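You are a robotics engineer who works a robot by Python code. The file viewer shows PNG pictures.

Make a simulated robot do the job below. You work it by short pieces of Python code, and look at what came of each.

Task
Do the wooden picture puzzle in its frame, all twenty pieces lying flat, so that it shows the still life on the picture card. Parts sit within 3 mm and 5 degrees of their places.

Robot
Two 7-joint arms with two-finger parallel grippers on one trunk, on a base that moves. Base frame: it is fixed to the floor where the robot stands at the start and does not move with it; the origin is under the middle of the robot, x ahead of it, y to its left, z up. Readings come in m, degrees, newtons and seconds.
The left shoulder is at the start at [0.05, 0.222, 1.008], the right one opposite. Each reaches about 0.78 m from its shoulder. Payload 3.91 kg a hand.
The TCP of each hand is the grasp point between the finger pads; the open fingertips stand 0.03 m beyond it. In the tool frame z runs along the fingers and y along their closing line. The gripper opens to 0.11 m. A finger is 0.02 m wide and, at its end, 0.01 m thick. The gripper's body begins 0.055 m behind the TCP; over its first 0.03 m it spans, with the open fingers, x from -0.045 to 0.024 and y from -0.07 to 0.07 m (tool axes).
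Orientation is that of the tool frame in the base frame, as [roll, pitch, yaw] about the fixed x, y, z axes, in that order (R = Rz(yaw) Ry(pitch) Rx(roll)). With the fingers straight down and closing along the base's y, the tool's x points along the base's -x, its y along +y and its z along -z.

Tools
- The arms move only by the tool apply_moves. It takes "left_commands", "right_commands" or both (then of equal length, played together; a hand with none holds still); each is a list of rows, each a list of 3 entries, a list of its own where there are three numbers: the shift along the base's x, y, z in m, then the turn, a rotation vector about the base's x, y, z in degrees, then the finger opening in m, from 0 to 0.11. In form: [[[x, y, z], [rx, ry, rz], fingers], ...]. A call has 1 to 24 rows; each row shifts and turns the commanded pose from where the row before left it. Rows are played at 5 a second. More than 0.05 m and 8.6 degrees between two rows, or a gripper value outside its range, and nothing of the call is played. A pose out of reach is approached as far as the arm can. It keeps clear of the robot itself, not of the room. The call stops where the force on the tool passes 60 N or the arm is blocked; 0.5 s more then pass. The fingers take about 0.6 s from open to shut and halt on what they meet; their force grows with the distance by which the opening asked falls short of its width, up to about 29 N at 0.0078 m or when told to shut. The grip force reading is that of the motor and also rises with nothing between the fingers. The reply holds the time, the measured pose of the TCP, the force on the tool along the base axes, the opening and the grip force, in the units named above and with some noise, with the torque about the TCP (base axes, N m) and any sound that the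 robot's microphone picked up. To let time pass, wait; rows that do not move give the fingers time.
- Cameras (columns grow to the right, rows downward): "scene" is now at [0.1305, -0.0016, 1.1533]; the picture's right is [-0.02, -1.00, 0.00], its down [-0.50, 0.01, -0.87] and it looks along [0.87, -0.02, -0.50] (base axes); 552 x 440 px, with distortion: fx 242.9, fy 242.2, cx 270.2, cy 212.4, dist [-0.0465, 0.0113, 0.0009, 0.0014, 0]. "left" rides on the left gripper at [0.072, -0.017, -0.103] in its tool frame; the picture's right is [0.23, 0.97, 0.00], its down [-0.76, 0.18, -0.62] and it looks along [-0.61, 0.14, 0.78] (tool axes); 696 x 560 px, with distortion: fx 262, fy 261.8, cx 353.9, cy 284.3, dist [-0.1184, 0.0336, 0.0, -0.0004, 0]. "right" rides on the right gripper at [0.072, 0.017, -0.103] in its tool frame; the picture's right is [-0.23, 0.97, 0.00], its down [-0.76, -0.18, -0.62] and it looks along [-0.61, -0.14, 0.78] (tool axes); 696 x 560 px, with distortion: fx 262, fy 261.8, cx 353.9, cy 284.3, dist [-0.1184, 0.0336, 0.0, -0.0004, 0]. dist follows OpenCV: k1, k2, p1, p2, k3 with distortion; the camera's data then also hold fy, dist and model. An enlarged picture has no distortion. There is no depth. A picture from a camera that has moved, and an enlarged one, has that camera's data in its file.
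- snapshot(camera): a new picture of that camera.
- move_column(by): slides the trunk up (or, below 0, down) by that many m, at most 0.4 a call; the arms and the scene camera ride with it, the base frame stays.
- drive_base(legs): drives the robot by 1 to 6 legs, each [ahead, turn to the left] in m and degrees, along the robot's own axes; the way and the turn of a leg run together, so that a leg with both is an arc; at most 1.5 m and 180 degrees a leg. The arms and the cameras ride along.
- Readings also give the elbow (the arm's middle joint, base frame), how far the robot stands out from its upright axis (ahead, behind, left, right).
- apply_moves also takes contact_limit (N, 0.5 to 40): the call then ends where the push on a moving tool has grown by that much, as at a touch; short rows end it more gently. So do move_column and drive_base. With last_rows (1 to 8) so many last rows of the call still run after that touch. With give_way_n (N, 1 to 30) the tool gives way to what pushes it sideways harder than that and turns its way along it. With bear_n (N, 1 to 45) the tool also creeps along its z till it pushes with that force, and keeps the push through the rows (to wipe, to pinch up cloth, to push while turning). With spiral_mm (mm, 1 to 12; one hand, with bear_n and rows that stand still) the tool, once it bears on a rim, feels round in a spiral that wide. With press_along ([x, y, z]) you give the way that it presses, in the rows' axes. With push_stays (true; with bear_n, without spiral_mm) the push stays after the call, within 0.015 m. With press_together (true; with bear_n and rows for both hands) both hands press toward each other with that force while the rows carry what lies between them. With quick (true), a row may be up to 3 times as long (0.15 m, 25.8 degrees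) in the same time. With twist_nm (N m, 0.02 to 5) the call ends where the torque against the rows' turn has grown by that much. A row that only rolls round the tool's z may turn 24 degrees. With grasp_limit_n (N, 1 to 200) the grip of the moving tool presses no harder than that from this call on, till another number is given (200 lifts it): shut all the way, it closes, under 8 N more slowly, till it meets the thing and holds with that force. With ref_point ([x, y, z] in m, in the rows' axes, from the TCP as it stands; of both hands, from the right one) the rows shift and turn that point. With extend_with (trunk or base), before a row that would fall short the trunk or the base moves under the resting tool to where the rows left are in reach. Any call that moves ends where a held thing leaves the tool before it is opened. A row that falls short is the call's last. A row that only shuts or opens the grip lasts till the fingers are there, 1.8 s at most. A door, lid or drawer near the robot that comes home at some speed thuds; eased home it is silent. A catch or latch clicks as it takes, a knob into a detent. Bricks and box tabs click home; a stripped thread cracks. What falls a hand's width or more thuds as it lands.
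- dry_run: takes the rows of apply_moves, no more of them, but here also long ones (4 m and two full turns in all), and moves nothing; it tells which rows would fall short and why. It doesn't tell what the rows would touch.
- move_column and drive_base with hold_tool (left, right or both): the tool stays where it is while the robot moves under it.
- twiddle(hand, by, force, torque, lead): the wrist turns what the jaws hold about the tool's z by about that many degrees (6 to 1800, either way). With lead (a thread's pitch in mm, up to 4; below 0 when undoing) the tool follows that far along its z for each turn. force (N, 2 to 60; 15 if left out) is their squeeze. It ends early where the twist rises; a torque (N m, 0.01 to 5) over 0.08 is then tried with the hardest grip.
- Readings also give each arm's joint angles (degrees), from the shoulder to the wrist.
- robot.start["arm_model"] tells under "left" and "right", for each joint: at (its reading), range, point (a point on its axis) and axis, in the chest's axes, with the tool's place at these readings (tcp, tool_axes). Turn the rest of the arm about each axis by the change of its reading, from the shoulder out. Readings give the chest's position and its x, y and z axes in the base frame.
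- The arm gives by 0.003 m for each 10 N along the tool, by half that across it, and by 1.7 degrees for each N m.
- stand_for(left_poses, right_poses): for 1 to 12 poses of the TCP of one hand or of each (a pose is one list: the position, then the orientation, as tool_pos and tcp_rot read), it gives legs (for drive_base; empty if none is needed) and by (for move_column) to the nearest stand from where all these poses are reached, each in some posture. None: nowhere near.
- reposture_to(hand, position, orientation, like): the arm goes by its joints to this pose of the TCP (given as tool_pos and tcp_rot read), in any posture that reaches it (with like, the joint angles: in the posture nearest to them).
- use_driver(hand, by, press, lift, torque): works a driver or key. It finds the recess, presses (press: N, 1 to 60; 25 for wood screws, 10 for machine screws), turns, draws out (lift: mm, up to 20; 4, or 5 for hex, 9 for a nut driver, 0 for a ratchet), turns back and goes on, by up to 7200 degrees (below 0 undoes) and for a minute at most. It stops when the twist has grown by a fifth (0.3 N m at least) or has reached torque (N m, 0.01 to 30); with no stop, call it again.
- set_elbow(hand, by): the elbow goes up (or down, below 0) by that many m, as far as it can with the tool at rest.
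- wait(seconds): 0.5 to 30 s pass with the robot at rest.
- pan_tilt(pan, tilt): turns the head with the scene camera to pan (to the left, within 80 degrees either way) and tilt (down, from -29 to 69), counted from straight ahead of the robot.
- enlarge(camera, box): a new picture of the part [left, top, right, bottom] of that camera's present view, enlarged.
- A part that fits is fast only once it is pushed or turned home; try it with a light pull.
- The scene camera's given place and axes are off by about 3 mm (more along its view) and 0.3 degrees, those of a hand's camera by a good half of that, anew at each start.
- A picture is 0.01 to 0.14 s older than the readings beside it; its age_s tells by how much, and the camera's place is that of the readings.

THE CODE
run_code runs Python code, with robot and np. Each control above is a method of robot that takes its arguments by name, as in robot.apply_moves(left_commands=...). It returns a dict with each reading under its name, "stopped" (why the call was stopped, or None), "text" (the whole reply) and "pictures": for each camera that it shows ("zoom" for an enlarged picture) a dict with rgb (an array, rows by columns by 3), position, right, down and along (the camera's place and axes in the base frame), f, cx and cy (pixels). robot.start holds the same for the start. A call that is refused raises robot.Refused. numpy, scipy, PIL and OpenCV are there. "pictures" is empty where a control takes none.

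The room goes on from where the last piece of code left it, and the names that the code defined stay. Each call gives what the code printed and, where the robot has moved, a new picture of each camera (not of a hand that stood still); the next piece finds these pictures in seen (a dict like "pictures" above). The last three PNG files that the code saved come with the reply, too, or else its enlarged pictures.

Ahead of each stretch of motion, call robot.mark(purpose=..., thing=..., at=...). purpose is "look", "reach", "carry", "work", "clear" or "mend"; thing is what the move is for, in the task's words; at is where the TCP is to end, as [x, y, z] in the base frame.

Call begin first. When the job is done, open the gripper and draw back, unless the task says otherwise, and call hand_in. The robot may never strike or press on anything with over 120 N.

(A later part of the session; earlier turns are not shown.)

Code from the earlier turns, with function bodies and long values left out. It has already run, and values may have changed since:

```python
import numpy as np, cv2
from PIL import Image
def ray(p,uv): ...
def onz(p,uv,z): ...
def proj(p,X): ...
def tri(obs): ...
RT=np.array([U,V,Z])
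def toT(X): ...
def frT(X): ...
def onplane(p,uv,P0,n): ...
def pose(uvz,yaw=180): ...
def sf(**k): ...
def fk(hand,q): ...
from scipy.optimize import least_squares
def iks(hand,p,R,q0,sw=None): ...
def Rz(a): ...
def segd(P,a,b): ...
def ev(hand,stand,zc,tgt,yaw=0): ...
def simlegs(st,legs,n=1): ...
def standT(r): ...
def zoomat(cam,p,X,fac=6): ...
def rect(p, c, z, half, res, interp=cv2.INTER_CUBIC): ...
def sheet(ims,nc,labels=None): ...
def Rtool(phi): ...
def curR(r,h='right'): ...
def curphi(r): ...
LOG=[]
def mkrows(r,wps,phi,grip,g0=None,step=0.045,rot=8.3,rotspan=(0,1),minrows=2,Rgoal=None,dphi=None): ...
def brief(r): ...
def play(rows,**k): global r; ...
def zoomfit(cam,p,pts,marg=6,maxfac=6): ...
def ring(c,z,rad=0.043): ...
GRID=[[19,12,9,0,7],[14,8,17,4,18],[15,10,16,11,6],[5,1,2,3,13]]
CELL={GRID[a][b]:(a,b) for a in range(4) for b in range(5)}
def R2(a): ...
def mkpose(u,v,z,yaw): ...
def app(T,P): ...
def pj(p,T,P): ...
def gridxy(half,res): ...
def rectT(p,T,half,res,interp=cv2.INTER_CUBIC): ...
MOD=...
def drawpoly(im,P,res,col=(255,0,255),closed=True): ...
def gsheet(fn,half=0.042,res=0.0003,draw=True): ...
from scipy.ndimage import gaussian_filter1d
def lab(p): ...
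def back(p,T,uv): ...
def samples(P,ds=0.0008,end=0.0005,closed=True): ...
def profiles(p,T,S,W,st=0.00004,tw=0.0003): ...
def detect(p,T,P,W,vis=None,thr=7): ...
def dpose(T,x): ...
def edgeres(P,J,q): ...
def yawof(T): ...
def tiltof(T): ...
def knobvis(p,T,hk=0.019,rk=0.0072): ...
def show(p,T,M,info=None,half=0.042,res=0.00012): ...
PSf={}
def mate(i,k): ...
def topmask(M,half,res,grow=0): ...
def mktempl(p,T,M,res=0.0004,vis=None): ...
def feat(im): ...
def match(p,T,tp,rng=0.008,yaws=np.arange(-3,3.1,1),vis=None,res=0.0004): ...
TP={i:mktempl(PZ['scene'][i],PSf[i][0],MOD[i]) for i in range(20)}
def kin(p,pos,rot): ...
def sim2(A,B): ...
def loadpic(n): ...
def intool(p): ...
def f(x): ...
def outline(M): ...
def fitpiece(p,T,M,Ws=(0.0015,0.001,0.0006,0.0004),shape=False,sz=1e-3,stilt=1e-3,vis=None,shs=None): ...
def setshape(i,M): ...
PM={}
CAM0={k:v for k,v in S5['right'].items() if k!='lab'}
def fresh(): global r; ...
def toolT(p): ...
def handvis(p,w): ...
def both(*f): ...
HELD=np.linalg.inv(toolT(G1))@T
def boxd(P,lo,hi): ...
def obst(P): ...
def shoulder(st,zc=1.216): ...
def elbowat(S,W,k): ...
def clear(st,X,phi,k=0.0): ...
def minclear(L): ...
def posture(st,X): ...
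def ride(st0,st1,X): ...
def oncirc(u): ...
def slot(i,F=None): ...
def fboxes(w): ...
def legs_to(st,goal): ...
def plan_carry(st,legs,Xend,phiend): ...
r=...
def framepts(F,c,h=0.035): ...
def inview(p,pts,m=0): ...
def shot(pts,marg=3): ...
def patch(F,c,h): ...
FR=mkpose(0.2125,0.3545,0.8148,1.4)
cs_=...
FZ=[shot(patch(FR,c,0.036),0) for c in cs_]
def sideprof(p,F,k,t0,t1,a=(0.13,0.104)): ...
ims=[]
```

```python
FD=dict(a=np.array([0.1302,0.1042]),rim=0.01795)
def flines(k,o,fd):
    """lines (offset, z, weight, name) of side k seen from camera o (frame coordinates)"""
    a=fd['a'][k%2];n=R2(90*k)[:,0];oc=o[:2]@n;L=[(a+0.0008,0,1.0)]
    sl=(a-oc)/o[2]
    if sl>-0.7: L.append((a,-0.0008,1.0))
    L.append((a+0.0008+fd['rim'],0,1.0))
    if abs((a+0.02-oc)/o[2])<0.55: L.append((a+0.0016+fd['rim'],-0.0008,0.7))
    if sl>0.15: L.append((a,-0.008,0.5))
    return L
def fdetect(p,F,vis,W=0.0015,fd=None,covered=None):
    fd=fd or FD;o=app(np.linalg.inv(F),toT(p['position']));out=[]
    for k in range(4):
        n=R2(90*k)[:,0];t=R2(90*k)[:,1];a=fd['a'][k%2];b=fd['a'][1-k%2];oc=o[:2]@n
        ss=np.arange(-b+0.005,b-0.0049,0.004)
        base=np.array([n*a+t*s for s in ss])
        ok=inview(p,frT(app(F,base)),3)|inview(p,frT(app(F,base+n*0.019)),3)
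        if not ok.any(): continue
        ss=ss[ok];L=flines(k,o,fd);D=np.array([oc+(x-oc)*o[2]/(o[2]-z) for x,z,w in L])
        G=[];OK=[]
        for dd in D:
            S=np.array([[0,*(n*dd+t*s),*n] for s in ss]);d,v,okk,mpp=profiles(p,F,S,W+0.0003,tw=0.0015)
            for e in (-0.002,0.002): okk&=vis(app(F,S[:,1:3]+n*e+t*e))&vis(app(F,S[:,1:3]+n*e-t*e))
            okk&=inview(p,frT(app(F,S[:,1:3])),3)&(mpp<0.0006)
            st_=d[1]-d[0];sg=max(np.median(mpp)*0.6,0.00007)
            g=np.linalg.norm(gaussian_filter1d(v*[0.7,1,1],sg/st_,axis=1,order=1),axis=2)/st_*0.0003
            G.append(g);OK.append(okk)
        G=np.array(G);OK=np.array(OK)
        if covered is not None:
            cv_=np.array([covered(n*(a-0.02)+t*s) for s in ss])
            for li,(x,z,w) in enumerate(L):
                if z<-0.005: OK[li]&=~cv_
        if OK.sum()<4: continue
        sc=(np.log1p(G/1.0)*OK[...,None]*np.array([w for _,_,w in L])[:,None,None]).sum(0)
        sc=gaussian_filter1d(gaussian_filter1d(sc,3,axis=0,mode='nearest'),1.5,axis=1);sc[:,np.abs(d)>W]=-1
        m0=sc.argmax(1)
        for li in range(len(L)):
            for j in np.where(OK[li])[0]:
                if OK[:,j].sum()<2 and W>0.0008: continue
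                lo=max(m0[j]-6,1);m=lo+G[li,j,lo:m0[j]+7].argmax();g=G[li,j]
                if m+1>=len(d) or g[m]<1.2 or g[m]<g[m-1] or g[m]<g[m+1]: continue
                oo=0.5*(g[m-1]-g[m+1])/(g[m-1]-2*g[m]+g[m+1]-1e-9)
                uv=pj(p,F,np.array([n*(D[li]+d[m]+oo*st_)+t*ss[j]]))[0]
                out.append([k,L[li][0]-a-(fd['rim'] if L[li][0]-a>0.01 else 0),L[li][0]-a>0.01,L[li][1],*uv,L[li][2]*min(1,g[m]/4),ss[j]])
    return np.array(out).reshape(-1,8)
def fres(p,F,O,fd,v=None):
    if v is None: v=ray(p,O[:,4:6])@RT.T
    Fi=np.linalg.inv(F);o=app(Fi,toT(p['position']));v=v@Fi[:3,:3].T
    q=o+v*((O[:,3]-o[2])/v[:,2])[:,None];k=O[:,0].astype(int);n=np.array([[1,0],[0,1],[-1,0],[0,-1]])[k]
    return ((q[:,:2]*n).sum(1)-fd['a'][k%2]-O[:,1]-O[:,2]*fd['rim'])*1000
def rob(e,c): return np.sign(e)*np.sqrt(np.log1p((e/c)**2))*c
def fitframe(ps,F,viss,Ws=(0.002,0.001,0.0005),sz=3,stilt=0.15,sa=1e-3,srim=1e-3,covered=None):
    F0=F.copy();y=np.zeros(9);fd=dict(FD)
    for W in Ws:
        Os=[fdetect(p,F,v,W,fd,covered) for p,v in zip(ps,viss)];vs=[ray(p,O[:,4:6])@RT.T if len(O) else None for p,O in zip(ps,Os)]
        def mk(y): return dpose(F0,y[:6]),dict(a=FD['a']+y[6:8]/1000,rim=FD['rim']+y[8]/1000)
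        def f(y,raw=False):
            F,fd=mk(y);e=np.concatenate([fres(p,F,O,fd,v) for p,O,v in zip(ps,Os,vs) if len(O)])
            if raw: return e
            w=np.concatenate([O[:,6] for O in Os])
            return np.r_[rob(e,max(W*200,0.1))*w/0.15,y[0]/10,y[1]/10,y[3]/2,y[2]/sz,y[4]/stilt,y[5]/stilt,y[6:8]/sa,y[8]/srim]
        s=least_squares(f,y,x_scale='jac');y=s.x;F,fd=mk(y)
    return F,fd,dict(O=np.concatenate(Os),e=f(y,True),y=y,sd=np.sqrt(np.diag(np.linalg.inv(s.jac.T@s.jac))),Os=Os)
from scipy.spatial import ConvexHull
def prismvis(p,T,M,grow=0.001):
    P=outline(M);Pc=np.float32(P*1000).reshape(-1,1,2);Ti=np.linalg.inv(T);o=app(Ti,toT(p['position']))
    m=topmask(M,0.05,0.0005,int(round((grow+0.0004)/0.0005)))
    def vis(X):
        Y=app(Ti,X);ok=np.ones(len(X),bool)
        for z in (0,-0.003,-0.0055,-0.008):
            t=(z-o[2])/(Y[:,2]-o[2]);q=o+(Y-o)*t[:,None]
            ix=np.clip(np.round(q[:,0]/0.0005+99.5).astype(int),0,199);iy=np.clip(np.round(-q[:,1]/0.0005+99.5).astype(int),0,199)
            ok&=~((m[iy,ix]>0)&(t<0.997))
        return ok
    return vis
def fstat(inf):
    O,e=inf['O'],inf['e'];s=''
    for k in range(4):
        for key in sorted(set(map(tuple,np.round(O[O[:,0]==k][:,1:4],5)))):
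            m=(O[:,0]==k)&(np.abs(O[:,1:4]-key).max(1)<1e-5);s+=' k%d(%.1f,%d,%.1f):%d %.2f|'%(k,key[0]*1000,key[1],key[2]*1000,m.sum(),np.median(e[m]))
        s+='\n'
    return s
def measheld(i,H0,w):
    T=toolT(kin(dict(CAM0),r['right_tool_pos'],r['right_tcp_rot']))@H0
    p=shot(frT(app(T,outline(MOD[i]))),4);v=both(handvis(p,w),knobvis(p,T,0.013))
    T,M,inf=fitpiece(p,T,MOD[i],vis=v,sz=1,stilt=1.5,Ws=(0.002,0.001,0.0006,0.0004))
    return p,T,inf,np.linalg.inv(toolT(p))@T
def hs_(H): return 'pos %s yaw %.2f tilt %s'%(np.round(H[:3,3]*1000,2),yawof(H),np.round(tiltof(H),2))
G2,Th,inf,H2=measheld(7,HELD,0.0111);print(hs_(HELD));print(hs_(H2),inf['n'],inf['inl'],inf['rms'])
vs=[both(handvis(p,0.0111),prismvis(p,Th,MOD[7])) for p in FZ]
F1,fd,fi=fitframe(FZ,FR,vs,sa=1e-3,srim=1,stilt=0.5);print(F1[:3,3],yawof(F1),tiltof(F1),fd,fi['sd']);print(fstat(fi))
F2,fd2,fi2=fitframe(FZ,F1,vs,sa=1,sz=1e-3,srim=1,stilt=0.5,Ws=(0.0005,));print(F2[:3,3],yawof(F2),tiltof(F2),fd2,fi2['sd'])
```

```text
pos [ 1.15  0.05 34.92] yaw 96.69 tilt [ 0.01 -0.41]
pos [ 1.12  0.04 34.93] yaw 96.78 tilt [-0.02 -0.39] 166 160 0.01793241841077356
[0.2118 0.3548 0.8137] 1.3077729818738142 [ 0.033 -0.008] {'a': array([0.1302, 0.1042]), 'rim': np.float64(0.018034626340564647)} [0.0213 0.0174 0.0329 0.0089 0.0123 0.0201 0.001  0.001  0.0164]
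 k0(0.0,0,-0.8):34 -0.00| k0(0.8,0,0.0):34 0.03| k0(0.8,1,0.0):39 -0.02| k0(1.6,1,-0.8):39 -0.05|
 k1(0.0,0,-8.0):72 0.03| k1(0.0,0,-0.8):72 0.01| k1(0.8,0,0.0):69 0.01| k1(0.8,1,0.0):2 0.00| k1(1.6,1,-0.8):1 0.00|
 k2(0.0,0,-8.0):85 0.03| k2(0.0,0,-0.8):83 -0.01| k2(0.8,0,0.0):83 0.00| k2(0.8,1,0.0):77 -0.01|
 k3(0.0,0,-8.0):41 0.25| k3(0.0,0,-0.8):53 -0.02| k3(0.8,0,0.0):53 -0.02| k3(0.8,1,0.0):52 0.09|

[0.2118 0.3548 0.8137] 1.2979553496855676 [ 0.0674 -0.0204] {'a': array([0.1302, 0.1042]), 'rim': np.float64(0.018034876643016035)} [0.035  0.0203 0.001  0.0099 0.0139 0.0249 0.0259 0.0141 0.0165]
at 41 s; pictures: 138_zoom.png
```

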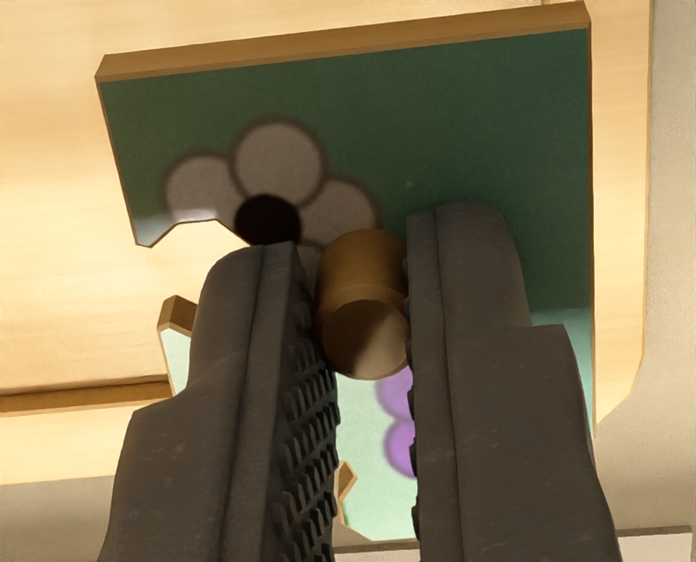

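```python
FR=mkpose(*F1[:3,3],yawof(F1));FD['rim']=0.01803;HELD=H2
def goal_tool(Ts,H,dz):
    Tt=np.eye(4);Tt[:3,:3]=RT@Rtool(0);phi=(yawof(Ts)-yawof(Tt@H))%360
    return Ts[:3,3]+[0,0,dz]-RT@Rtool(phi)@H[:3,3],phi
def still(g,n=1): return [[[0,0,0],[0,0,0],g]]*n
Xg,phig=goal_tool(slot(7),HELD,0.012);print(Xg,phig)
rows,X,Rs=mkrows(r,[Xg+[0,0,0.08],Xg],phig,0.0,step=0.03)
st=standT(r);print(len(rows),minclear([clear(st,x,phig) for x in X]),posture(st,Xg))
robot.mark(purpose='carry',thing='puzzle piece (top right corner)',at=list(frT(Xg-[0,0,0.012])))
play(rows+still(0.0,2));brief(r)
G3,Th,inf,H3=measheld(7,HELD,0.0111);print(hs_(H3),inf['inl'])
def frameshots(F,size=0.04):
    base=kin(dict(CAM0),r['right_tool_pos'],r['right_tcp_rot']);o=app(np.linalg.inv(F),toT(base['position']));hv=handvis(base,0.012);out=[]
    C=[(x,s*0.113) for x in (-0.105,-0.035,0.035,0.105) for s in (1,-1)]+[(s*0.139,y) for y in (-0.07,0,0.07) for s in (1,-1)]
    for c in C:
        P=patch(F,c,(0.03));ok=inview(base,P,2)&hv(toT(P))
        if ok.sum()>=8 and np.linalg.norm(np.array(c)-o[:2])<0.26:
            p=shot(P[ok],8)
            if p is not None: out.append(p)
    return out
FZ2=frameshots(FR);print(len(FZ2))
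vs=[both(handvis(p,0.0111),prismvis(p,Th,MOD[7])) for p in FZ2]
F2,fd,fi=fitframe(FZ2,FR,vs,stilt=0.3);print(F2[:3,3],yawof(F2),tiltof(F2),fi['sd']);print(fstat(fi))
rel=np.linalg.inv(slot(7,F2))@Th;print('piece rel slot',hs_(rel))
Image.fromarray(shot(frT(app(slot(7),gridxy(0.06,0.02).reshape(-1,2))))['rgb']).save('a.png')
```

```text
[0.3141 0.4341 0.8606] 98.08746879116279
7 {'card': 0.081, 'box': 0.065, 'drv': 0.074, 'wall': 0.051, 'shelf': 0.794} (np.float64(0.5377446711860787), np.float64(-62.90427381384595))
TCP [0.3133 0.4325 0.8604] phi 98.20 rot [-180.0, -0.1, 83.9] F [-0.3, 0.0, -0.2] w 0.0111 12.6 
 q [77.7, 84.3, -116.6, 55.5, -66.6, 58.1, 39.9] elbow [0.4837 0.2518 1.196 ] chest z 1.2148 stand [  0.5198  -0.271  173.6003] stop None
pos [ 1.05  0.05 34.99] yaw 96.77 tilt [-0.08 -0.36] 165
5
[0.2121 0.3535 0.8132] 1.2828747761090902 [ 0.2667 -0.0955] [0.0729 0.0351 0.2575 0.0183 0.1578 0.0816 0.001  0.001  0.001 ]
 k0(0.8,1,0.0):23 0.01| k0(1.6,1,-0.8):23 -0.01|
 k1(0.0,0,-0.8):86 0.02| k1(0.8,0,0.0):80 0.01| k1(0.8,1,0.0):96 -0.02| k1(1.6,1,-0.8):96 -0.00|
 k2(0.0,0,-8.0):10 0.06| k2(0.0,0,-0.8):7 0.02| k2(0.8,0,0.0):7 0.03| k2(0.8,1,0.0):3 -0.09|


piece rel slot pos [-1.2  -0.13 12.56] yaw 0.15 tilt [-0.6  -0.12]
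at 43 s; pictures: scene, right, a.png
```

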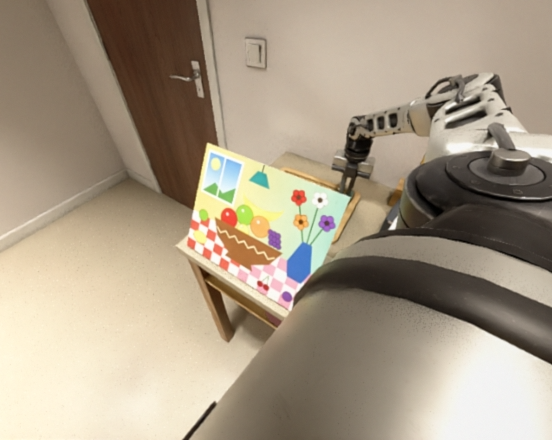

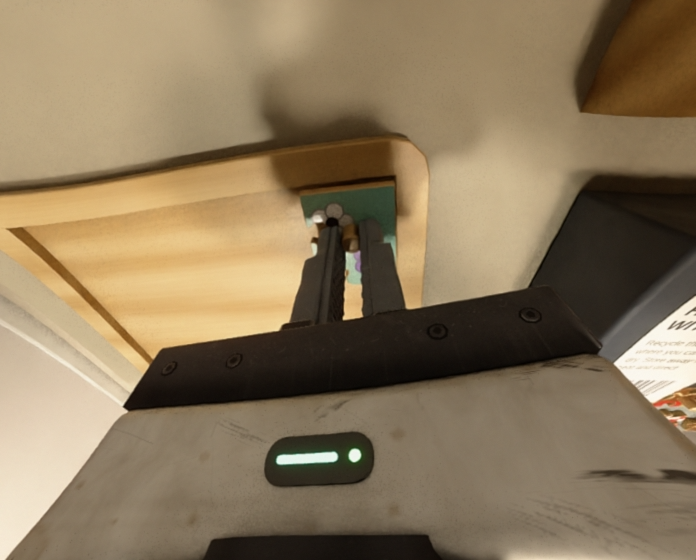

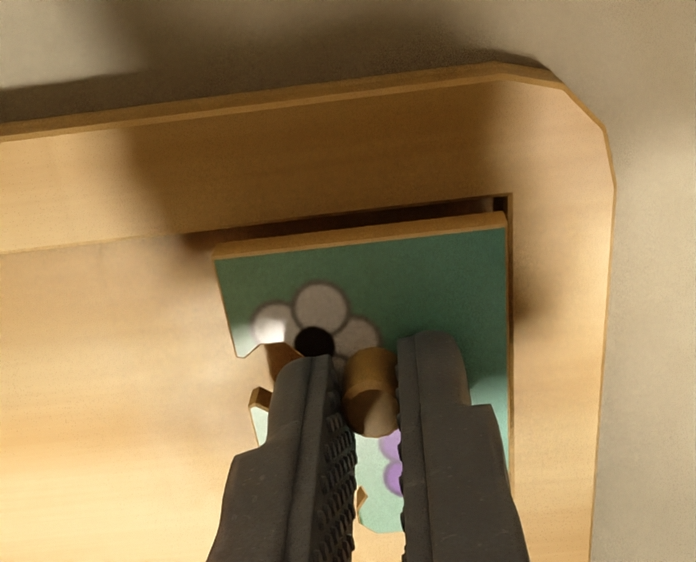

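```python
def steprows(dT,dphi,n,g):
    return [[list(map(float,(np.array(dT)/n)@RT)),[0,0,float(dphi/n)],g]]*n
Ts=slot(7,mkpose(*F2[:3,3],yawof(F2)))
def localslot(i,F):
    S=slot(i,F);return mkpose(*S[:3,3],yawof(S))
Ts=localslot(7,F2)
d=Ts[:3,3]+[0,0,0.009]-Th[:3,3];dphi=yawof(Ts)-yawof(Th);print(d,dphi)
x0=toT(r['right_tool_pos'])
play(steprows(d,dphi,1,0.0)+still(0.0,2));brief(r);print('moved',toT(r['right_tool_pos'])-x0)
G3,Th,inf,H3=measheld(7,HELD,0.0111)
FZ2=frameshots(F2);vs=[both(handvis(p,0.0111),prismvis(p,Th,MOD[7])) for p in FZ2]
F3,fd,fi=fitframe(FZ2,mkpose(*F2[:3,3],yawof(F2)),vs,stilt=0.3);print(F3[:3,3],yawof(F3),tiltof(F3),fi['sd'])
print('piece rel slot',hs_(np.linalg.inv(localslot(7,F3))@Th))
Image.fromarray(G3['rgb']).save('a.png')
```

```text
[ 0.0011  0.0002 -0.0036] -0.14905807898969248
TCP [0.314  0.4333 0.8573] phi 98.20 rot [-180.0, -0.2, 83.9] F [-0.9, -0.8, -0.3] w 0.0111 12.5 
 q [76.9, 83.8, -116.8, 54.8, -65.6, 57.4, 39.4] elbow [0.4868 0.2514 1.1958] chest z 1.2148 stand [  0.5198  -0.271  173.6003] stop None
moved [ 0.0007  0.0008 -0.0031]
[0.2123 0.3539 0.8137] 1.2848971168713181 [ 0.2492 -0.1285] [0.0729 0.036  0.2416 0.0187 0.1479 0.0813 0.001  0.001  0.001 ]
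piece rel slot pos [-0.64  0.27  8.89] yaw 0.14 tilt [-0.32 -0.33]
at 44 s; pictures: scene, right, a.png
```

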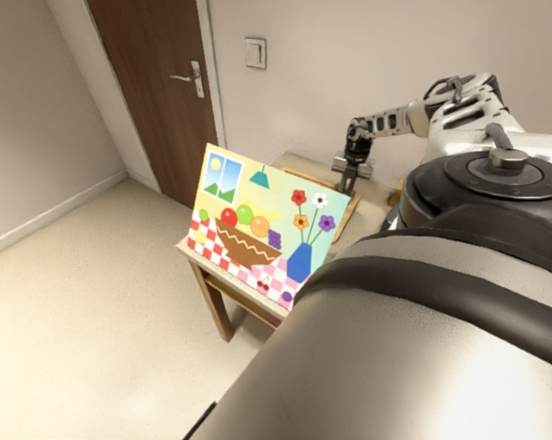

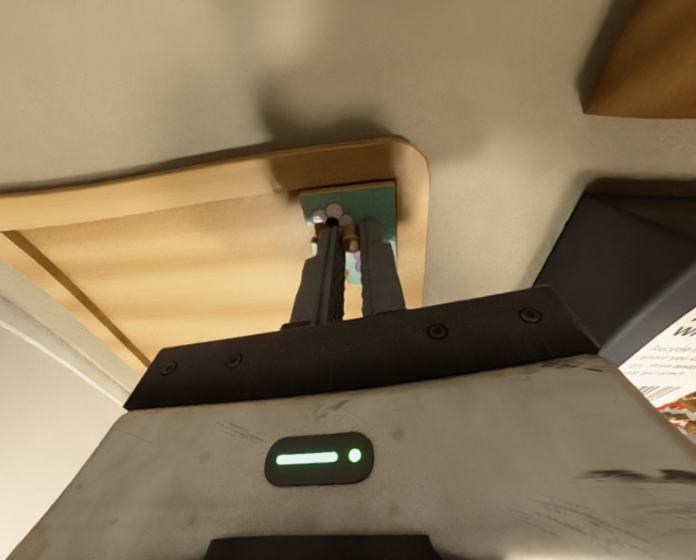

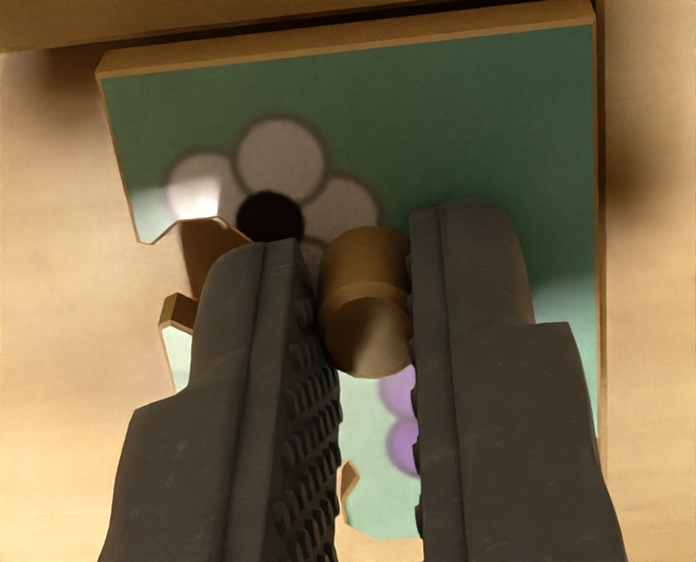

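```python
Ts=localslot(7,F3);d=Ts[:3,3]-Th[:3,3];dphi=yawof(Ts)-yawof(Th);x0=toT(r['right_tool_pos'])
rows=steprows([d[0],d[1],-0.002],dphi,1,0.0)+steprows([0,0,d[2]+0.002-0.0003],0,3,0.0)+still(0.0,2)
play(rows,contact_limit=4);brief(r);print('moved',toT(r['right_tool_pos'])-x0)
G3,Th,inf,H3=measheld(7,HELD,0.0111);print(hs_(H3))
FZ2=frameshots(F3);vs=[both(handvis(p,0.0111),prismvis(p,Th,MOD[7])) for p in FZ2]
F4,fd,fi=fitframe(FZ2,mkpose(*F3[:3,3],yawof(F3)),vs,stilt=0.3);print(F4[:3,3],yawof(F4),tiltof(F4),fi['sd']);print(fstat(fi))
print('piece rel slot',hs_(np.linalg.inv(localslot(7,F4))@Th))
Image.fromarray(G3['rgb']).save('a.png')
```

```text
TCP [0.3149 0.434  0.8502] phi 97.70 rot [-179.9, -0.1, 83.4] F [-1.6, 2.4, 1.9] w 0.0111 12.5 
 q [75.2, 83.2, -117.2, 54.2, -63.8, 55.9, 39.1] elbow [0.4817 0.2521 1.1905] chest z 1.2148 stand [  0.5198  -0.271  173.6003] stop None
moved [ 0.0008  0.0007 -0.0071]
pos [ 1.2  -0.   34.81] yaw 96.45 tilt [-1.02  0.01]
[0.2118 0.3551 0.8142] 1.3321191473767922 [-0.211  -0.0851] [0.0671 0.0419 0.2792 0.0192 0.1886 0.0771 0.001  0.001  0.001 ]
 k0(0.8,0,0.0):1 0.05| k0(0.8,1,0.0):23 0.01| k0(1.6,1,-0.8):23 -0.02|
 k1(0.0,0,-0.8):83 -0.02| k1(0.8,0,0.0):73 -0.01| k1(0.8,1,0.0):90 0.02| k1(1.6,1,-0.8):89 0.03|
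 k2(0.0,0,-8.0):2 0.21| k2(0.0,0,-0.8):2 0.02| k2(0.8,0,0.0):8 -0.03|


piece rel slot pos [ 0.65 -0.3   0.68] yaw -0.08 tilt [ 0.23 -1.1 ]
at 45 s; pictures: scene, right, a.png
```

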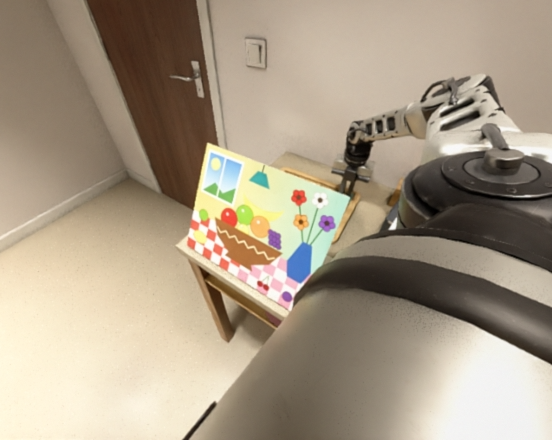

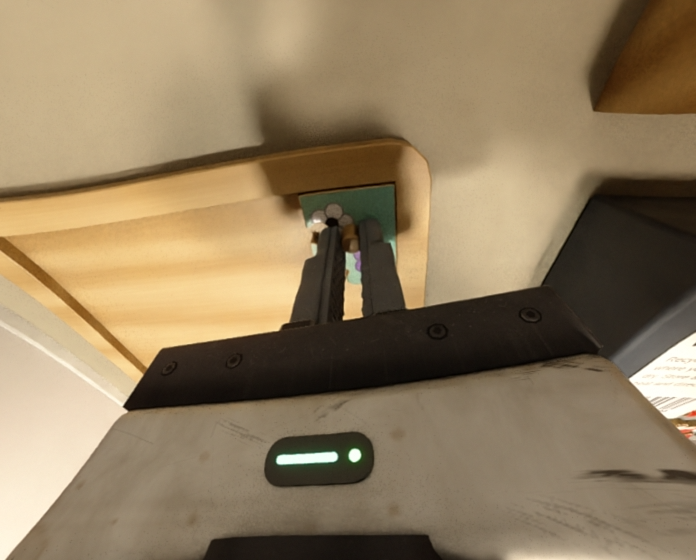

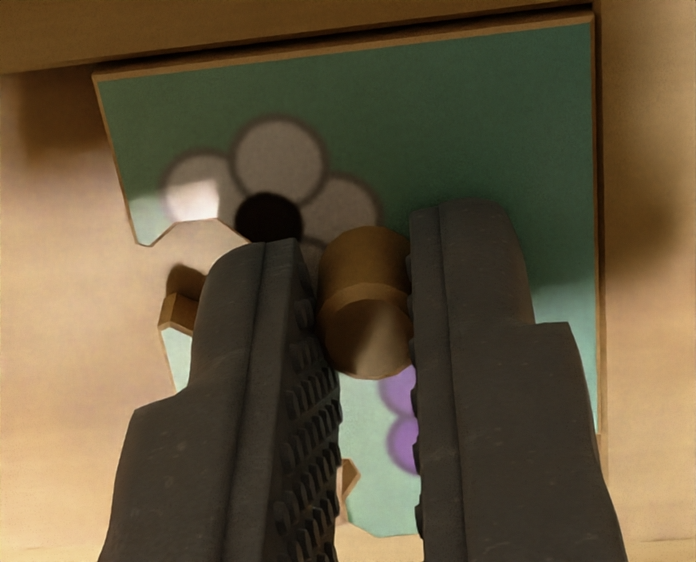

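```python
robot.mark(purpose='clear',thing='puzzle piece (top right corner)',at=list(r['right_tool_pos']))
play(steprows([-0.0005,0.0002,-0.0002],0,1,0.0)+[[[0,0,0],[0,0,0],0.030]]);brief(r)
def measpiece(i,T,w,extra=None,sz=1.5,stilt=0.3,Ws=(0.0015,0.001,0.0006,0.0004),shape=False):
    p=shot(frT(app(T,outline(MOD[i]))),6)
    if p is None: return None
    v=both(handvis(p,w),knobvis(p,T,0.013),*(extra(p) if extra else []))
    T,M,inf=fitpiece(p,T,MOD[i],vis=v,sz=sz,stilt=stilt,Ws=Ws,shape=shape)
    return p,T,M,inf
G4,T7,M,inf=measpiece(7,localslot(7,F4),0.03,stilt=1)
FZ2=frameshots(F4);vs=[both(handvis(p,0.03),prismvis(p,T7,MOD[7])) for p in FZ2]
F5,fd,fi=fitframe(FZ2,mkpose(*F4[:3,3],yawof(F4)),vs,stilt=0.3);print(F5[:3,3],yawof(F5),tiltof(F5))
print('piece rel slot',hs_(np.linalg.inv(slot(7,F5))@T7),inf['inl'])
Image.fromarray(G4['rgb']).save('a.png')
```

```text
TCP [0.3169 0.4334 0.8477] phi 97.70 rot [-179.9, -0.1, 83.4] F [-0.8, -0.1, 0.5] w 0.0297 0.0 
 q [74.9, 83.1, -117.3, 54.2, -63.5, 55.6, 39.0] elbow [0.4827 0.2518 1.1918] chest z 1.2148 stand [  0.5198  -0.271  173.6003] stop None
[0.2127 0.3549 0.814 ] 1.213040185677715 [ 0.2298 -0.0318]
piece rel slot pos [ 0.43 -0.12  0.29] yaw 0.14 tilt [-0.06  0.06] 167
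at 46 s; pictures: scene, right, a.png
```

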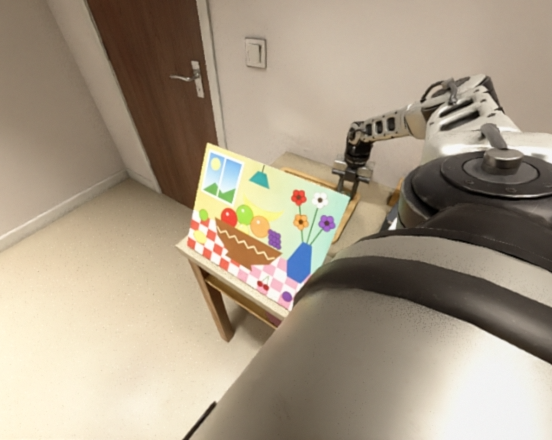

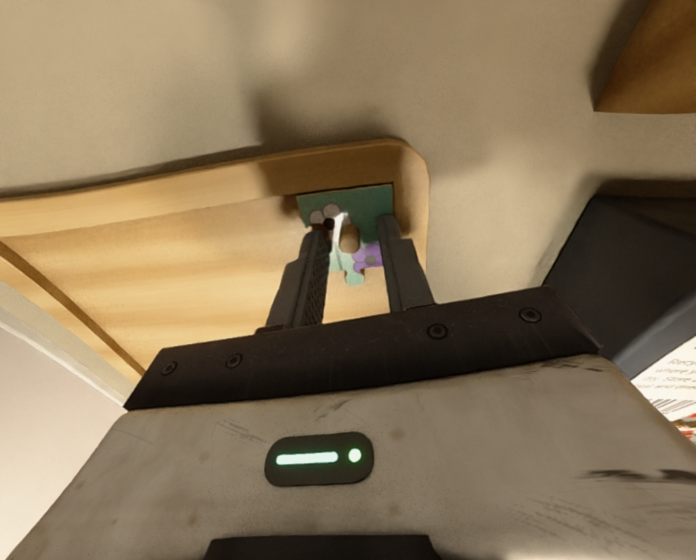

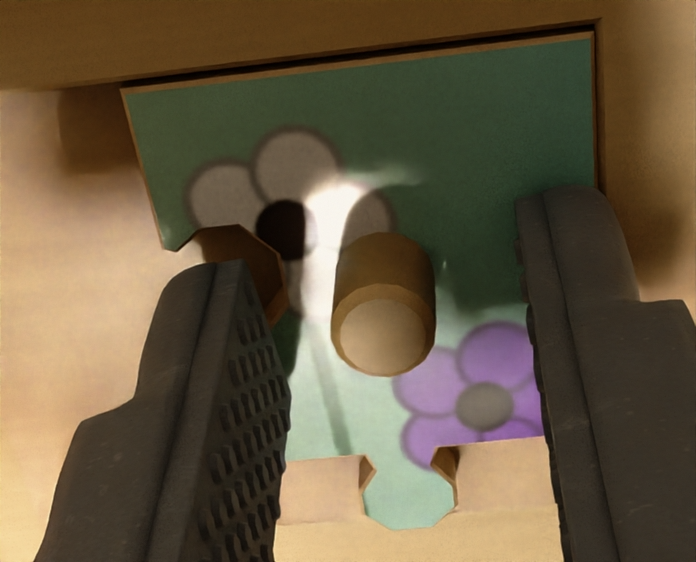

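```python
print('piece in tool',hs_(np.linalg.inv(toolT(G4))@T7))
for L in LOG:
    P,R,pts,_=fk('right',L['right_joint angles']);x,y,h=L['robot x, y, heading']
    W=Rz(h)@P+[x,y,1.215]
    print(L['clock'],toT(L['right_tool_pos']),'fk-read',np.round((toT(W)-toT(L['right_tool_pos']))*1000,1),'chest',toT(L['chest position']),np.round(np.array(L['chest axes'])[2]*1000,1),'F',np.round(RT@L['right_ft_force'],1),L['right_ft_torque'],[l for l in L['text'].split('\n')[22:] if 'head' not in l])
```

```text
piece in tool pos [ 1.68 -1.08 33.75] yaw 96.35 tilt [0.1  0.07]
28.4 [0.901  0.2271 0.9   ] fk-read [-2.2  1.1 -0.9] chest [ 0.8765 -0.351   1.216 ] [   0.    0. 1000.] F [-0.   0.2 -0.7] [-0.02, 0.0, 0.0] ['chest axes: [[-0.649, 0.7607, 0.0], [-0.7607, -0.649, 0.0], [0.0, 0.0, 1.0]]']
31.0 [0.8989 0.2269 0.8512] fk-read [-0.9  2.  -2.6] chest [ 0.8763 -0.3509  1.216 ] [  -0.1    0.1 1000. ] F [-0.1  0.2  0.5] [0.0, 0.01, -0.02] ['chest axes: [[-0.6491, 0.7607, -0.0001], [-0.7607, -0.6491, 0.0], [-0.0001, 0.0001, 1.0]]']
32.1 [0.8997 0.227  0.8499] fk-read [-1.4  1.7 -0.2] chest [ 0.8764 -0.3509  1.216 ] [   0.    0. 1000.] F [-0.3  0.1  0. ] [0.03, 0.0, -0.03] ['stands out: [0.609, 0.293, 0.299, 0.571]', 'chest position: [1.1696, -0.8475, 1.216]', 'chest axes: [[-0.6491, 0.7607, 0.0], [-0.7607, -0.6491, 0.0], [0.0, 0.0, 1.0]]']
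36.5 [0.9824 0.2795 0.9594] fk-read [-3.   1.1  0.9] chest [ 0.8757 -0.3516  1.2151] [   0.    0. 1000.] F [-0.8 -0.2  0.4] [0.02, -0.01, 0.02] ['chest axes: [[-0.6491, 0.7607, 0.0], [-0.7607, -0.6491, 0.0], [0.0, 0.0, 1.0]]']
43.3 [0.3133 0.4325 0.8604] fk-read [-3.  -0.4  0.2] chest [ 0.5216 -0.2709  1.2148] [   0.    0. 1000.] F [-0.3 -0.1 -0.2] [0.0, 0.01, -0.03] ['stands out: [0.609, 0.293, 0.298, 0.776]', 'chest position: [0.8455, -0.6823, 1.2148]', 'chest axes: [[-0.9344, 0.3562, 0.0], [-0.3562, -0.9344, 0.0], [0.0, 0.0, 1.0]]']
44.0 [0.314  0.4333 0.8573] fk-read [-3.5 -0.4 -0.2] chest [ 0.5216 -0.2709  1.2148] [   0.    0. 1000.] F [-0.7 -1.  -0.3] [-0.01, 0.02, 0.0] ['stands out: [0.608, 0.293, 0.298, 0.777]', 'chest position: [0.8455, -0.6823, 1.2148]', 'chest axes: [[-0.9344, 0.3562, 0.0], [-0.3562, -0.9344, 0.0], [0.0, 0.0, 1.0]]']
45.4 [0.3149 0.434  0.8502] fk-read [-1.7 -1.7 -1.3] chest [ 0.5215 -0.2709  1.2148] [  -0.1   -0.1 1000. ] F [-2.1  1.9  1.9] [0.02, 0.07, 0.04] ['stands out: [0.609, 0.293, 0.298, 0.777]', 'chest position: [0.8454, -0.6823, 1.2148]', 'chest axes: [[-0.9344, 0.3561, -0.0001], [-0.3561, -0.9344, -0.0001], [-0.0001, -0.0001, 1.0]]']
46.1 [0.3169 0.4334 0.8477] fk-read [-3.3 -1.7 -0.5] chest [ 0.5216 -0.2709  1.2148] [   0.    0. 1000.] F [-0.8 -0.3  0.5] [0.0, -0.01, 0.0] ['chest axes: [[-0.9344, 0.3563, 0.0], [-0.3563, -0.9344, 0.0], [0.0, 0.0, 1.0]]']
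at 46 s; pictures: none, as the robot has not moved
```

```python
PLACED={7:np.array([0.43,-0.12,0.14])}   # dx, dy (mm), yaw (deg) from the nominal slot
FR=mkpose(0.2122,0.3545,0.8138,1.29)
def ppose(i,F,o=None):
    o=PLACED[i] if o is None else o
    return slot(i,F)@mkpose(o[0]/1000,o[1]/1000,0,o[2])
def knobsvis(p,Ts):
    fs=[knobvis(p,T,0.0135,0.0068) for T in Ts];return both(*fs) if fs else (lambda X:np.ones(len(X),bool))
def covered(q):
    b=int(np.floor(q[0]/0.052+2.5));a=int(np.floor(2-q[1]/0.052))
    return any(0<=a+x<4 and 0<=b+y<5 and GRID[a+x][b+y] in PLACED for x,y in ((0,0),))
def measscene(F,w,held=None,near=None,ids=None,verbose=True,W0=0.0015,sp=0.4):
    """frame pose and placed pieces' offsets from the present hand-camera place"""
    ids=[i for i in PLACED if near is None or max(abs(CELL[i][0]-CELL[near][0]),abs(CELL[i][1]-CELL[near][1]))<=1 or (CELL[i][0]==CELL[near][0] and abs(CELL[i][1]-CELL[near][1])==2)] if ids is None else ids
    allT=[ppose(i,F) for i in PLACED]
    def mkvis(p): return both(handvis(p,w),knobsvis(p,allT),*([prismvis(p,held[1],MOD[held[0]]),knobvis(p,held[1],0.013)] if held else []))
    fs=frameshots(F);fv=[mkvis(p) for p in fs];ps={}
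    base=kin(dict(CAM0),r['right_tool_pos'],r['right_tcp_rot']);bv=mkvis(base)
    for i in ids:
        P=app(ppose(i,F),samples(outline(MOD[i]),0.002)[:,1:3]);ok=inview(base,frT(P),3)&bv(P)
        if ok.sum()>12:
            p=shot(frT(P[ok]),8)
            if p is not None: ps[i]=(p,mkvis(p))
    ids=list(ps);F0=F.copy();y=np.r_[np.zeros(6),np.concatenate([PLACED[i] for i in ids]) if ids else []];y0=y.copy()
    OL={i:outline(MOD[i]) for i in ids}
    for W in (W0,0.0008,0.0005,0.0004):
        Os=[fdetect(p,F,v,max(W,0.0005),FD,covered) for p,v in zip(fs,fv)];rv=[ray(p,O[:,4:6])@RT.T if len(O) else None for p,O in zip(fs,Os)]
        D={}
        for n,i in enumerate(ids):
            J,uv=detect(ps[i][0],ppose(i,F,y[6+3*n:9+3*n]),OL[i],W,ps[i][1],thr=5)
            if len(J): D[i]=(J,ray(ps[i][0],uv)@RT.T,uv)
        o=toT(base['position']);c=max(W*170,0.08)
        def f(y,raw=False):
            F=dpose(F0,y[:6]);E={}
            ef=[fres(p,F,O,FD,v) for p,O,v in zip(fs,Os,rv) if len(O)];ef=np.concatenate(ef) if ef else np.zeros(0)
            for n,i in enumerate(ids):
                if i not in D: continue
                Ti=np.linalg.inv(ppose(i,F,y[6+3*n:9+3*n]));oo=app(Ti,o);vv=D[i][1]@Ti[:3,:3].T
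                E[i]=edgeres(OL[i],D[i][0],(oo-vv*(oo[2]/vv[:,2])[:,None])[:,:2])
            if raw: return ef,E
            wf=np.concatenate([O[:,6] for O in Os]) if Os else np.zeros(0)
            return np.r_[rob(ef,c)*wf/0.15,np.concatenate([rob(e,c)/0.15 for e in E.values()]) if E else [],y[0]/3,y[1]/3,y[2]/1.5,y[3]/0.4,y[4]/0.15,y[5]/0.15,(y[6:]-y0[6:])/sp]
        s=least_squares(f,y,x_scale='jac',max_nfev=20);y=s.x;F=dpose(F0,y[:6])
    ef,E=f(y,True);offs={i:y[6+3*n:9+3*n].copy() for n,i in enumerate(ids) if i in E and (np.abs(E[i])<0.2).sum()>25}
    if verbose:
        print(' frame',F[:3,3],'yaw %.2f'%yawof(F),'tilt',np.round(tiltof(F),2),'rim pts %d/%d'%((np.abs(ef)<0.2).sum(),len(ef)))
        print(' '+' | '.join('%d:%s %d/%d'%(i,np.round(offs[i],2),(np.abs(E[i])<0.2).sum(),len(E[i])) for i in offs))
    return F,offs,ps
def matpose(i): return PM[i] if i in PM else mkpose(*(PSf[i][0][:2,3]+[0.0038,-0.0042]),0.8152,yawof(PSf[i][0]))
def wrap(a): return (a+180)%360-180
def phis(i):
    D=wrap(yawof(FR)-yawof(matpose(i)))
    if abs(D)>150: D=-abs(D) if D<0 else D-360
    pp=90+np.clip(D/5,-15,15);return pp-D,pp
def matstand(i):
    Y=matpose(i)[:3,3]+[0,0,0.033]
    us=[u for u in np.arange(0.6,1.04,0.01) if 0.315<posture(oncirc(u),Y)[0]<0.555 and posture(oncirc(u),Y)[1]>-78]
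    good=[u for u in us if posture(oncirc(u),Y)[0]<0.545]
    return oncirc((good or us)[0]+0.01*(len(good or us)>2))
def framestand(i):
    X=slot(i)[:3,3]+[0,0,0.034]
    us=[u for u in np.arange(0.3,0.8,0.01) if posture(oncirc(u),X)[0]<0.54 and min(clear(oncirc(u),X,90).values())>0.035]
    return oncirc(us[-1])
def best_carry(st,legs,Xwant_end,phiend,Xfrom,z=0.958):
    """carry pose (at the drive's end) near Xwant_end whose swept way is clear"""
    best=None;path=np.r_[[st],simlegs(st,legs,6)];e=path[-1]
    for du in np.arange(-0.15,0.151,0.025):
        for dv in np.arange(-0.16,0.261,0.02):
            Xe=np.array([Xwant_end[0]+du,Xwant_end[1]+dv,z]);X0=ride(e,st,Xe);d,b=posture(st,X0)
            if not(0.33<d<0.53 and b>-80): continue
            cost=1.15*np.linalg.norm(Xe-Xwant_end)+np.linalg.norm(X0-Xfrom)
            if best is None: best=[]
            best.append((cost,Xe))
    for cost,Xe in sorted(best,key=lambda a:a[0]):
        X0,ph,mc,Xs=plan_carry(st,legs,Xe,phiend)
        if min(mc['card'],mc['drv'],mc['wall'])>0.045 and mc['box']>0.025: return Xe,X0,ph,mc
def q7after(dphi,X0,X1,st):
    S=shoulder(st);a=[np.degrees(np.arctan2(*((W-elbowat(S,W,0.35))[1::-1]))) for W in (np.array(X0)+[0,0,.19],np.array(X1)+[0,0,.19])]
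    return r['right_joint angles'][6]-dphi+wrap(a[1]-a[0])
def pickdphi(phi,X0,X1,st):
    d=wrap(phi-curphi(r));return min((d,d-360,d+360),key=lambda x:abs(q7after(x,X0,X1,st)))
def plan_return(i):
    st=standT(r);goal=matstand(i);legs=legs_to(st,goal);X0=toT(r['right_tool_pos'])
    Xw=np.r_[matpose(i)[:2,3],0.958];Xe,Xc,ph,mc=best_carry(st,legs,Xw,phis(i)[0],X0)
    dphi=pickdphi(ph,X0,Xc,st)
    rows,X,Rs=mkrows(r,[X0+[0,0,0.10],Xc],ph,0.036,rotspan=(0.16,1),dphi=dphi)
    mc2=minclear([clear(st,x,np.degrees(np.arctan2(*(RT@R)[1::-1,0]))) for x,R in zip(X,Rs)])
    print('return: legs',legs,'end',Xe,'dphi %.0f'%dphi,'q7 %.0f'%q7after(dphi,X0,Xc,st),'rows',len(rows),'\n drive',mc,'\n arm',mc2)
    return dict(rows=rows,legs=legs,Xe=Xe,Xc=Xc,mc=mc,mc2=mc2,i=i)
NAME={19:'sun',12:'window top',9:'lamp',0:'red flower',7:'white and purple flowers',14:'window bottom',8:'window and apple',17:'banana',4:'banana tip and orange flower',18:'vase neck',15:'lime',10:'basket left',16:'basket middle',11:'grapes',6:'vase',5:'lemon',1:'red cloth',2:'basket foot',3:'cherries',13:'plum'}
def nm(i): return 'puzzle piece (%s)'%NAME[i]
ORDER=[7,0,9,12,19,18,4,17,8,14,6,11,16,10,15,13,3,2,1,5]
for i in ORDER[1:]: print(i,np.round(phis(i)),np.round(matstand(i),2),np.round(framestand(i),2))
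F,offs,ps=measscene(FR,0.03)
PL=plan_return(0)
```

```text
0 [103.  87.] [  0.72  -0.31 165.1 ] [  0.48  -0.27 175.08]
Traceback (most recent call last):
  File "code40", line 93, in <module>
    for i in ORDER[1:]: print(i,np.round(phis(i)),np.round(matstand(i),2),np.round(framestand(i),2))
                                                                                   ~~~~~~~~~~^^^
  File "code40", line 63, in framestand
    return oncirc(us[-1])
                  ~~^^^^
IndexError: list index out of range
at 46 s; pictures: none, as the robot has not moved
```

```python
for L in LOG:
    st_=standT(L);S=shoulder(st_);W=toT(L['right_tool_pos'])+[0,0,.19];E=toT(L['right_elbow'])
    print(np.round([elbowat(S,W,k)[2] for k in (0,0.3,0.6)],3),E[2],end=' ; ')
print()
for i in (9,12,19,14,5,1):
    X=slot(i)[:3,3]+[0,0,0.034]
    print(i,[(round(u,2),round(posture(oncirc(u),X)[0],3),round(clear(oncirc(u),X,90,0)['card'],3),round(clear(oncirc(u),X,90,0.3)['card'],3)) for u in (0.32,0.36,0.40,0.44,0.48)].__repr__().replace('np.float64',''))
```

```text
[1.153 1.215 1.277] 1.2043 ; [1.129 1.186 1.243] 1.2043 ; [1.128 1.185 1.242] 1.2043 ; [1.183 1.243 1.303] 1.209 ; [1.133 1.167 1.202] 1.196 ; [1.132 1.165 1.199] 1.1958 ; [1.128 1.161 1.194] 1.1905 ; [1.127 1.16  1.193] 1.1918 ; 
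9 [(0.32, (0.508), 0.025, 0.064), (0.36, (0.513), 0.03, 0.065), (0.4, (0.523), 0.032, 0.064), (0.44, (0.538), 0.034, 0.061), (0.48, (0.558), 0.033, 0.054)]
12 [(0.32, (0.515), 0.03, 0.064), (0.36, (0.524), 0.032, 0.064), (0.4, (0.539), 0.034, 0.061), (0.44, (0.558), 0.033, 0.055), (0.48, (0.581), 0.028, 0.039)]
19 [(0.32, (0.527), 0.032, 0.063), (0.36, (0.541), 0.034, 0.061), (0.4, (0.559), 0.033, 0.054), (0.44, (0.582), 0.028, 0.039), (0.48, (0.608), 0.02, 0.02)]
14 [(0.32, (0.48), 0.03, 0.071), (0.36, (0.496), 0.033, 0.069), (0.4, (0.516), 0.034, 0.066), (0.44, (0.54), 0.032, 0.06), (0.48, (0.568), 0.027, 0.046)]
5 [(0.32, (0.392), 0.026, 0.035), (0.36, (0.411), 0.031, 0.035), (0.4, (0.435), 0.033, 0.035), (0.44, (0.463), 0.034, 0.035), (0.48, (0.495), 0.031, 0.035)]
1 [(0.32, (0.376), 0.013, 0.036), (0.36, (0.39), 0.027, 0.036), (0.4, (0.409), 0.032, 0.036), (0.44, (0.433), 0.036, 0.036), (0.48, (0.462), 0.036, 0.036)]
at 46 s; pictures: none, as the robot has not moved
```

```python
_clear=clear
def clear(st,X,phi,k=0.25): return _clear(st,X,phi,k)
def framestand(i):
    X=slot(i)[:3,3]+[0,0,0.034]
    us=[u for u in np.arange(0.3,0.8,0.01) if posture(oncirc(u),X)[0]<0.54 and min(clear(oncirc(u),X,90).values())>0.028 and posture(oncirc(u),X)[1]<-35]
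    return oncirc(us[-1])
def armclear():
    st=standT(r);S=shoulder(st,r['chest position'][2]);W=toT(r['right_tool_pos'])+[0,0,.19];E=toT(r['right_elbow']);t=np.linspace(0,1,20)[:,None]
    P=np.r_[S+(E-S)*t,E+(W-E)*t];rad=np.r_[[0.06]*20,np.linspace(0.06,0.045,20)]
    return {n:round(float((d-rad).min()),3) for n,d in obst(P).items() if n in('card','drv')}
def brief(r):
    print('TCP',toT(r['right_tool_pos']),'phi %.1f'%curphi(r),'F',np.round(RT@r['right_ft_force'],1),'w',r['right_gripper_width'],r['right_gripper_force'],'q',np.round(r['right_joint angles']).astype(int),'ez %.2f'%r['right_elbow'][2],armclear(),'stand',np.round(standT(r),3),'stop',r['stopped'])
for i in ORDER[1:]: print(i,np.round(phis(i)),np.round(matstand(i)[0],2),np.round(framestand(i)[0],2),end=' | ')
print()
F,offs,ps=measscene(FR,0.03)
PL=plan_return(0)
```

```text
0 [103.  87.] 0.72 0.48 | 9 [175.  75.] 0.98 0.44 | 12 [ 16. 105.] 0.88 0.4 | 19 [168.  75.] 1.0 0.35 | 18 [157.  75.] 0.99 0.59 | 4 [249.  75.] 0.95 0.55 | 17 [ 10. 105.] 0.97 0.52 | 8 [ 16. 105.] 0.91 0.48 | 14 [ 13. 105.] 0.98 0.43 | 6 [85. 91.] 0.8 0.64 | 11 [ 30. 105.] 0.81 0.6 | 16 [91. 90.] 0.93 0.57 | 10 [251.  75.] 0.78 0.53 | 15 [182.  75.] 0.89 0.49 | 13 [164.  75.] 0.93 0.64 | 3 [91. 90.] 0.9 0.6 | 2 [185.  75.] 0.85 0.57 | 1 [86. 91.] 0.79 0.53 | 5 [ 13. 105.] 0.73 0.5 | 
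 frame [0.2127 0.3549 0.8142] yaw 1.24 tilt [0.15 0.02] rim pts 439/439
 7:[ 0.49 -0.19  0.12] 166/168
return: legs [[-0.2037, -8.2992]] end [0.6842 0.319  0.958 ] dphi 14 q7 41 rows 6 
 drive {'card': 0.112, 'box': 0.03, 'drv': 0.046, 'wall': 0.141, 'shelf': 0.471} 
 arm {'card': 0.089, 'box': 0.038, 'drv': 0.062, 'wall': 0.052, 'shelf': 0.739}
at 46 s; pictures: 175_zoom.png, 176_zoom.png, 177_zoom.png
```

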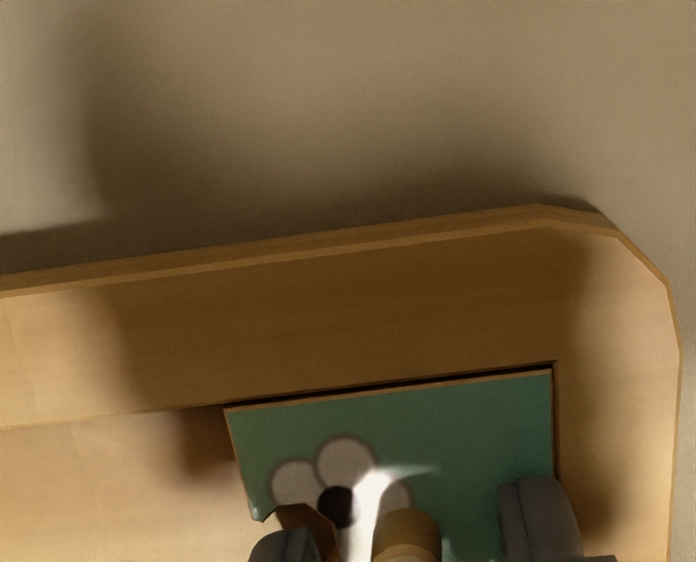

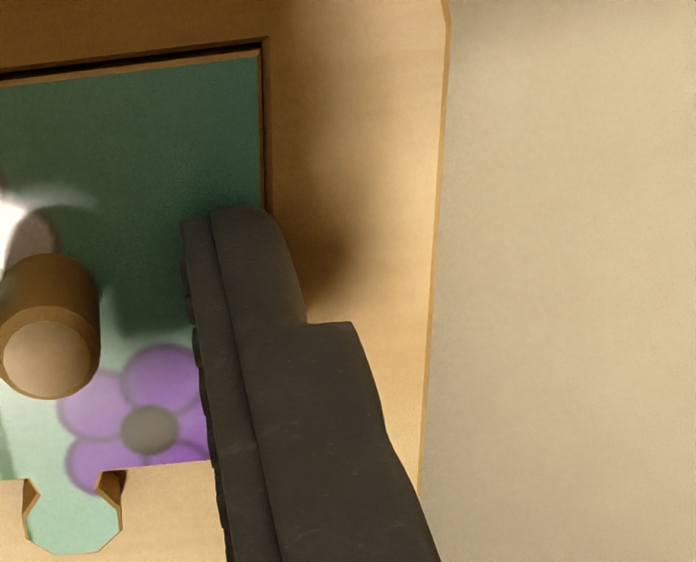

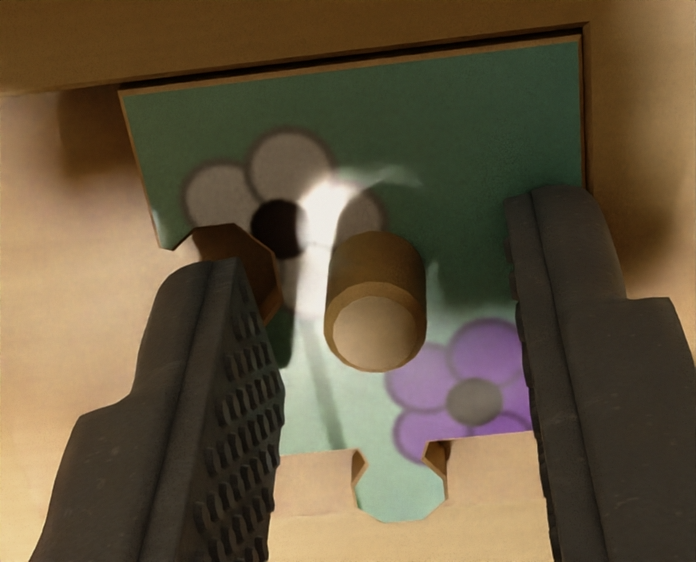

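```python
PLACED.update(offs)
def save(im,n='a',s=1.0):
    if s!=1: im=cv2.resize(im,None,fx=s,fy=s,interpolation=cv2.INTER_AREA)
    Image.fromarray(im).save(n+'.png')
def drive(legs):
    global r
    r=robot.drive_base(legs=legs);LOG.append({a:b for a,b in r.items() if a!='pictures'});return r
def do_return(PL,last):
    robot.mark(purpose='clear',thing=nm(last),at=list(frT(PL['Xc'])))
    play(PL['rows']);brief(r)
    assert not r['stopped'] and armclear()['card']>0.025
    robot.mark(purpose='reach',thing=nm(PL['i']),at=list(frT(PL['Xe'])))
    drive(PL['legs']);brief(r);assert not r['stopped']
def locate(i,w=0.036):
    T=matpose(i);p=shot(ring(T[:2,3],0.815,0.048));v=both(handvis(p,w),knobvis(p,T,0.013))
    T1,s=match(p,T,TP[i],rng=0.006,vis=v);v=both(handvis(p,w),knobvis(p,T1,0.013))
    T2,M,inf=fitpiece(p,T1,MOD[i],shape=True,vis=v,sz=0.7)
    print('locate',i,'score %.2f'%s,T2[:3,3],'yaw %.2f'%yawof(T2),'moved',np.round((T2[:3,3]-T[:3,3])*1000,1),inf['inl'],inf['n'],np.round(M['par'],2).tolist())
    return p,T2,M,inf,s
do_return(PL,7)
LC=locate(0);save(show(LC[0],LC[1],LC[2],LC[3],res=0.0002))
```

```text
TCP [0.3938 0.3452 0.9575] phi 111.5 F [-0.1  0.6  0.5] w 0.0358 0.0 q [  88  117 -101  100  -92   77   46] ez 1.21 {'card': 0.144, 'drv': 0.143} stand [  0.52   -0.271 173.6  ] stop None
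TCP [0.6815 0.3181 0.9568] phi 103.4 F [-0.4  0.1  0.1] w 0.0358 0.1 q [  88  116 -101  100  -91   77   45] ez 1.21 {'card': 0.282, 'drv': 0.154} stand [  0.721  -0.309 164.8  ] stop None
locate 0 score 0.89 [0.7357 0.3364 0.8158] yaw 17.94 moved [ 1.5 -2.6  0.6] 258 288 [[1.22, 0.82], [0.0, 0.5], [2.38, 0.69], [-1.81, 0.23]]
at 50 s; pictures: scene, right, left, a.png
```

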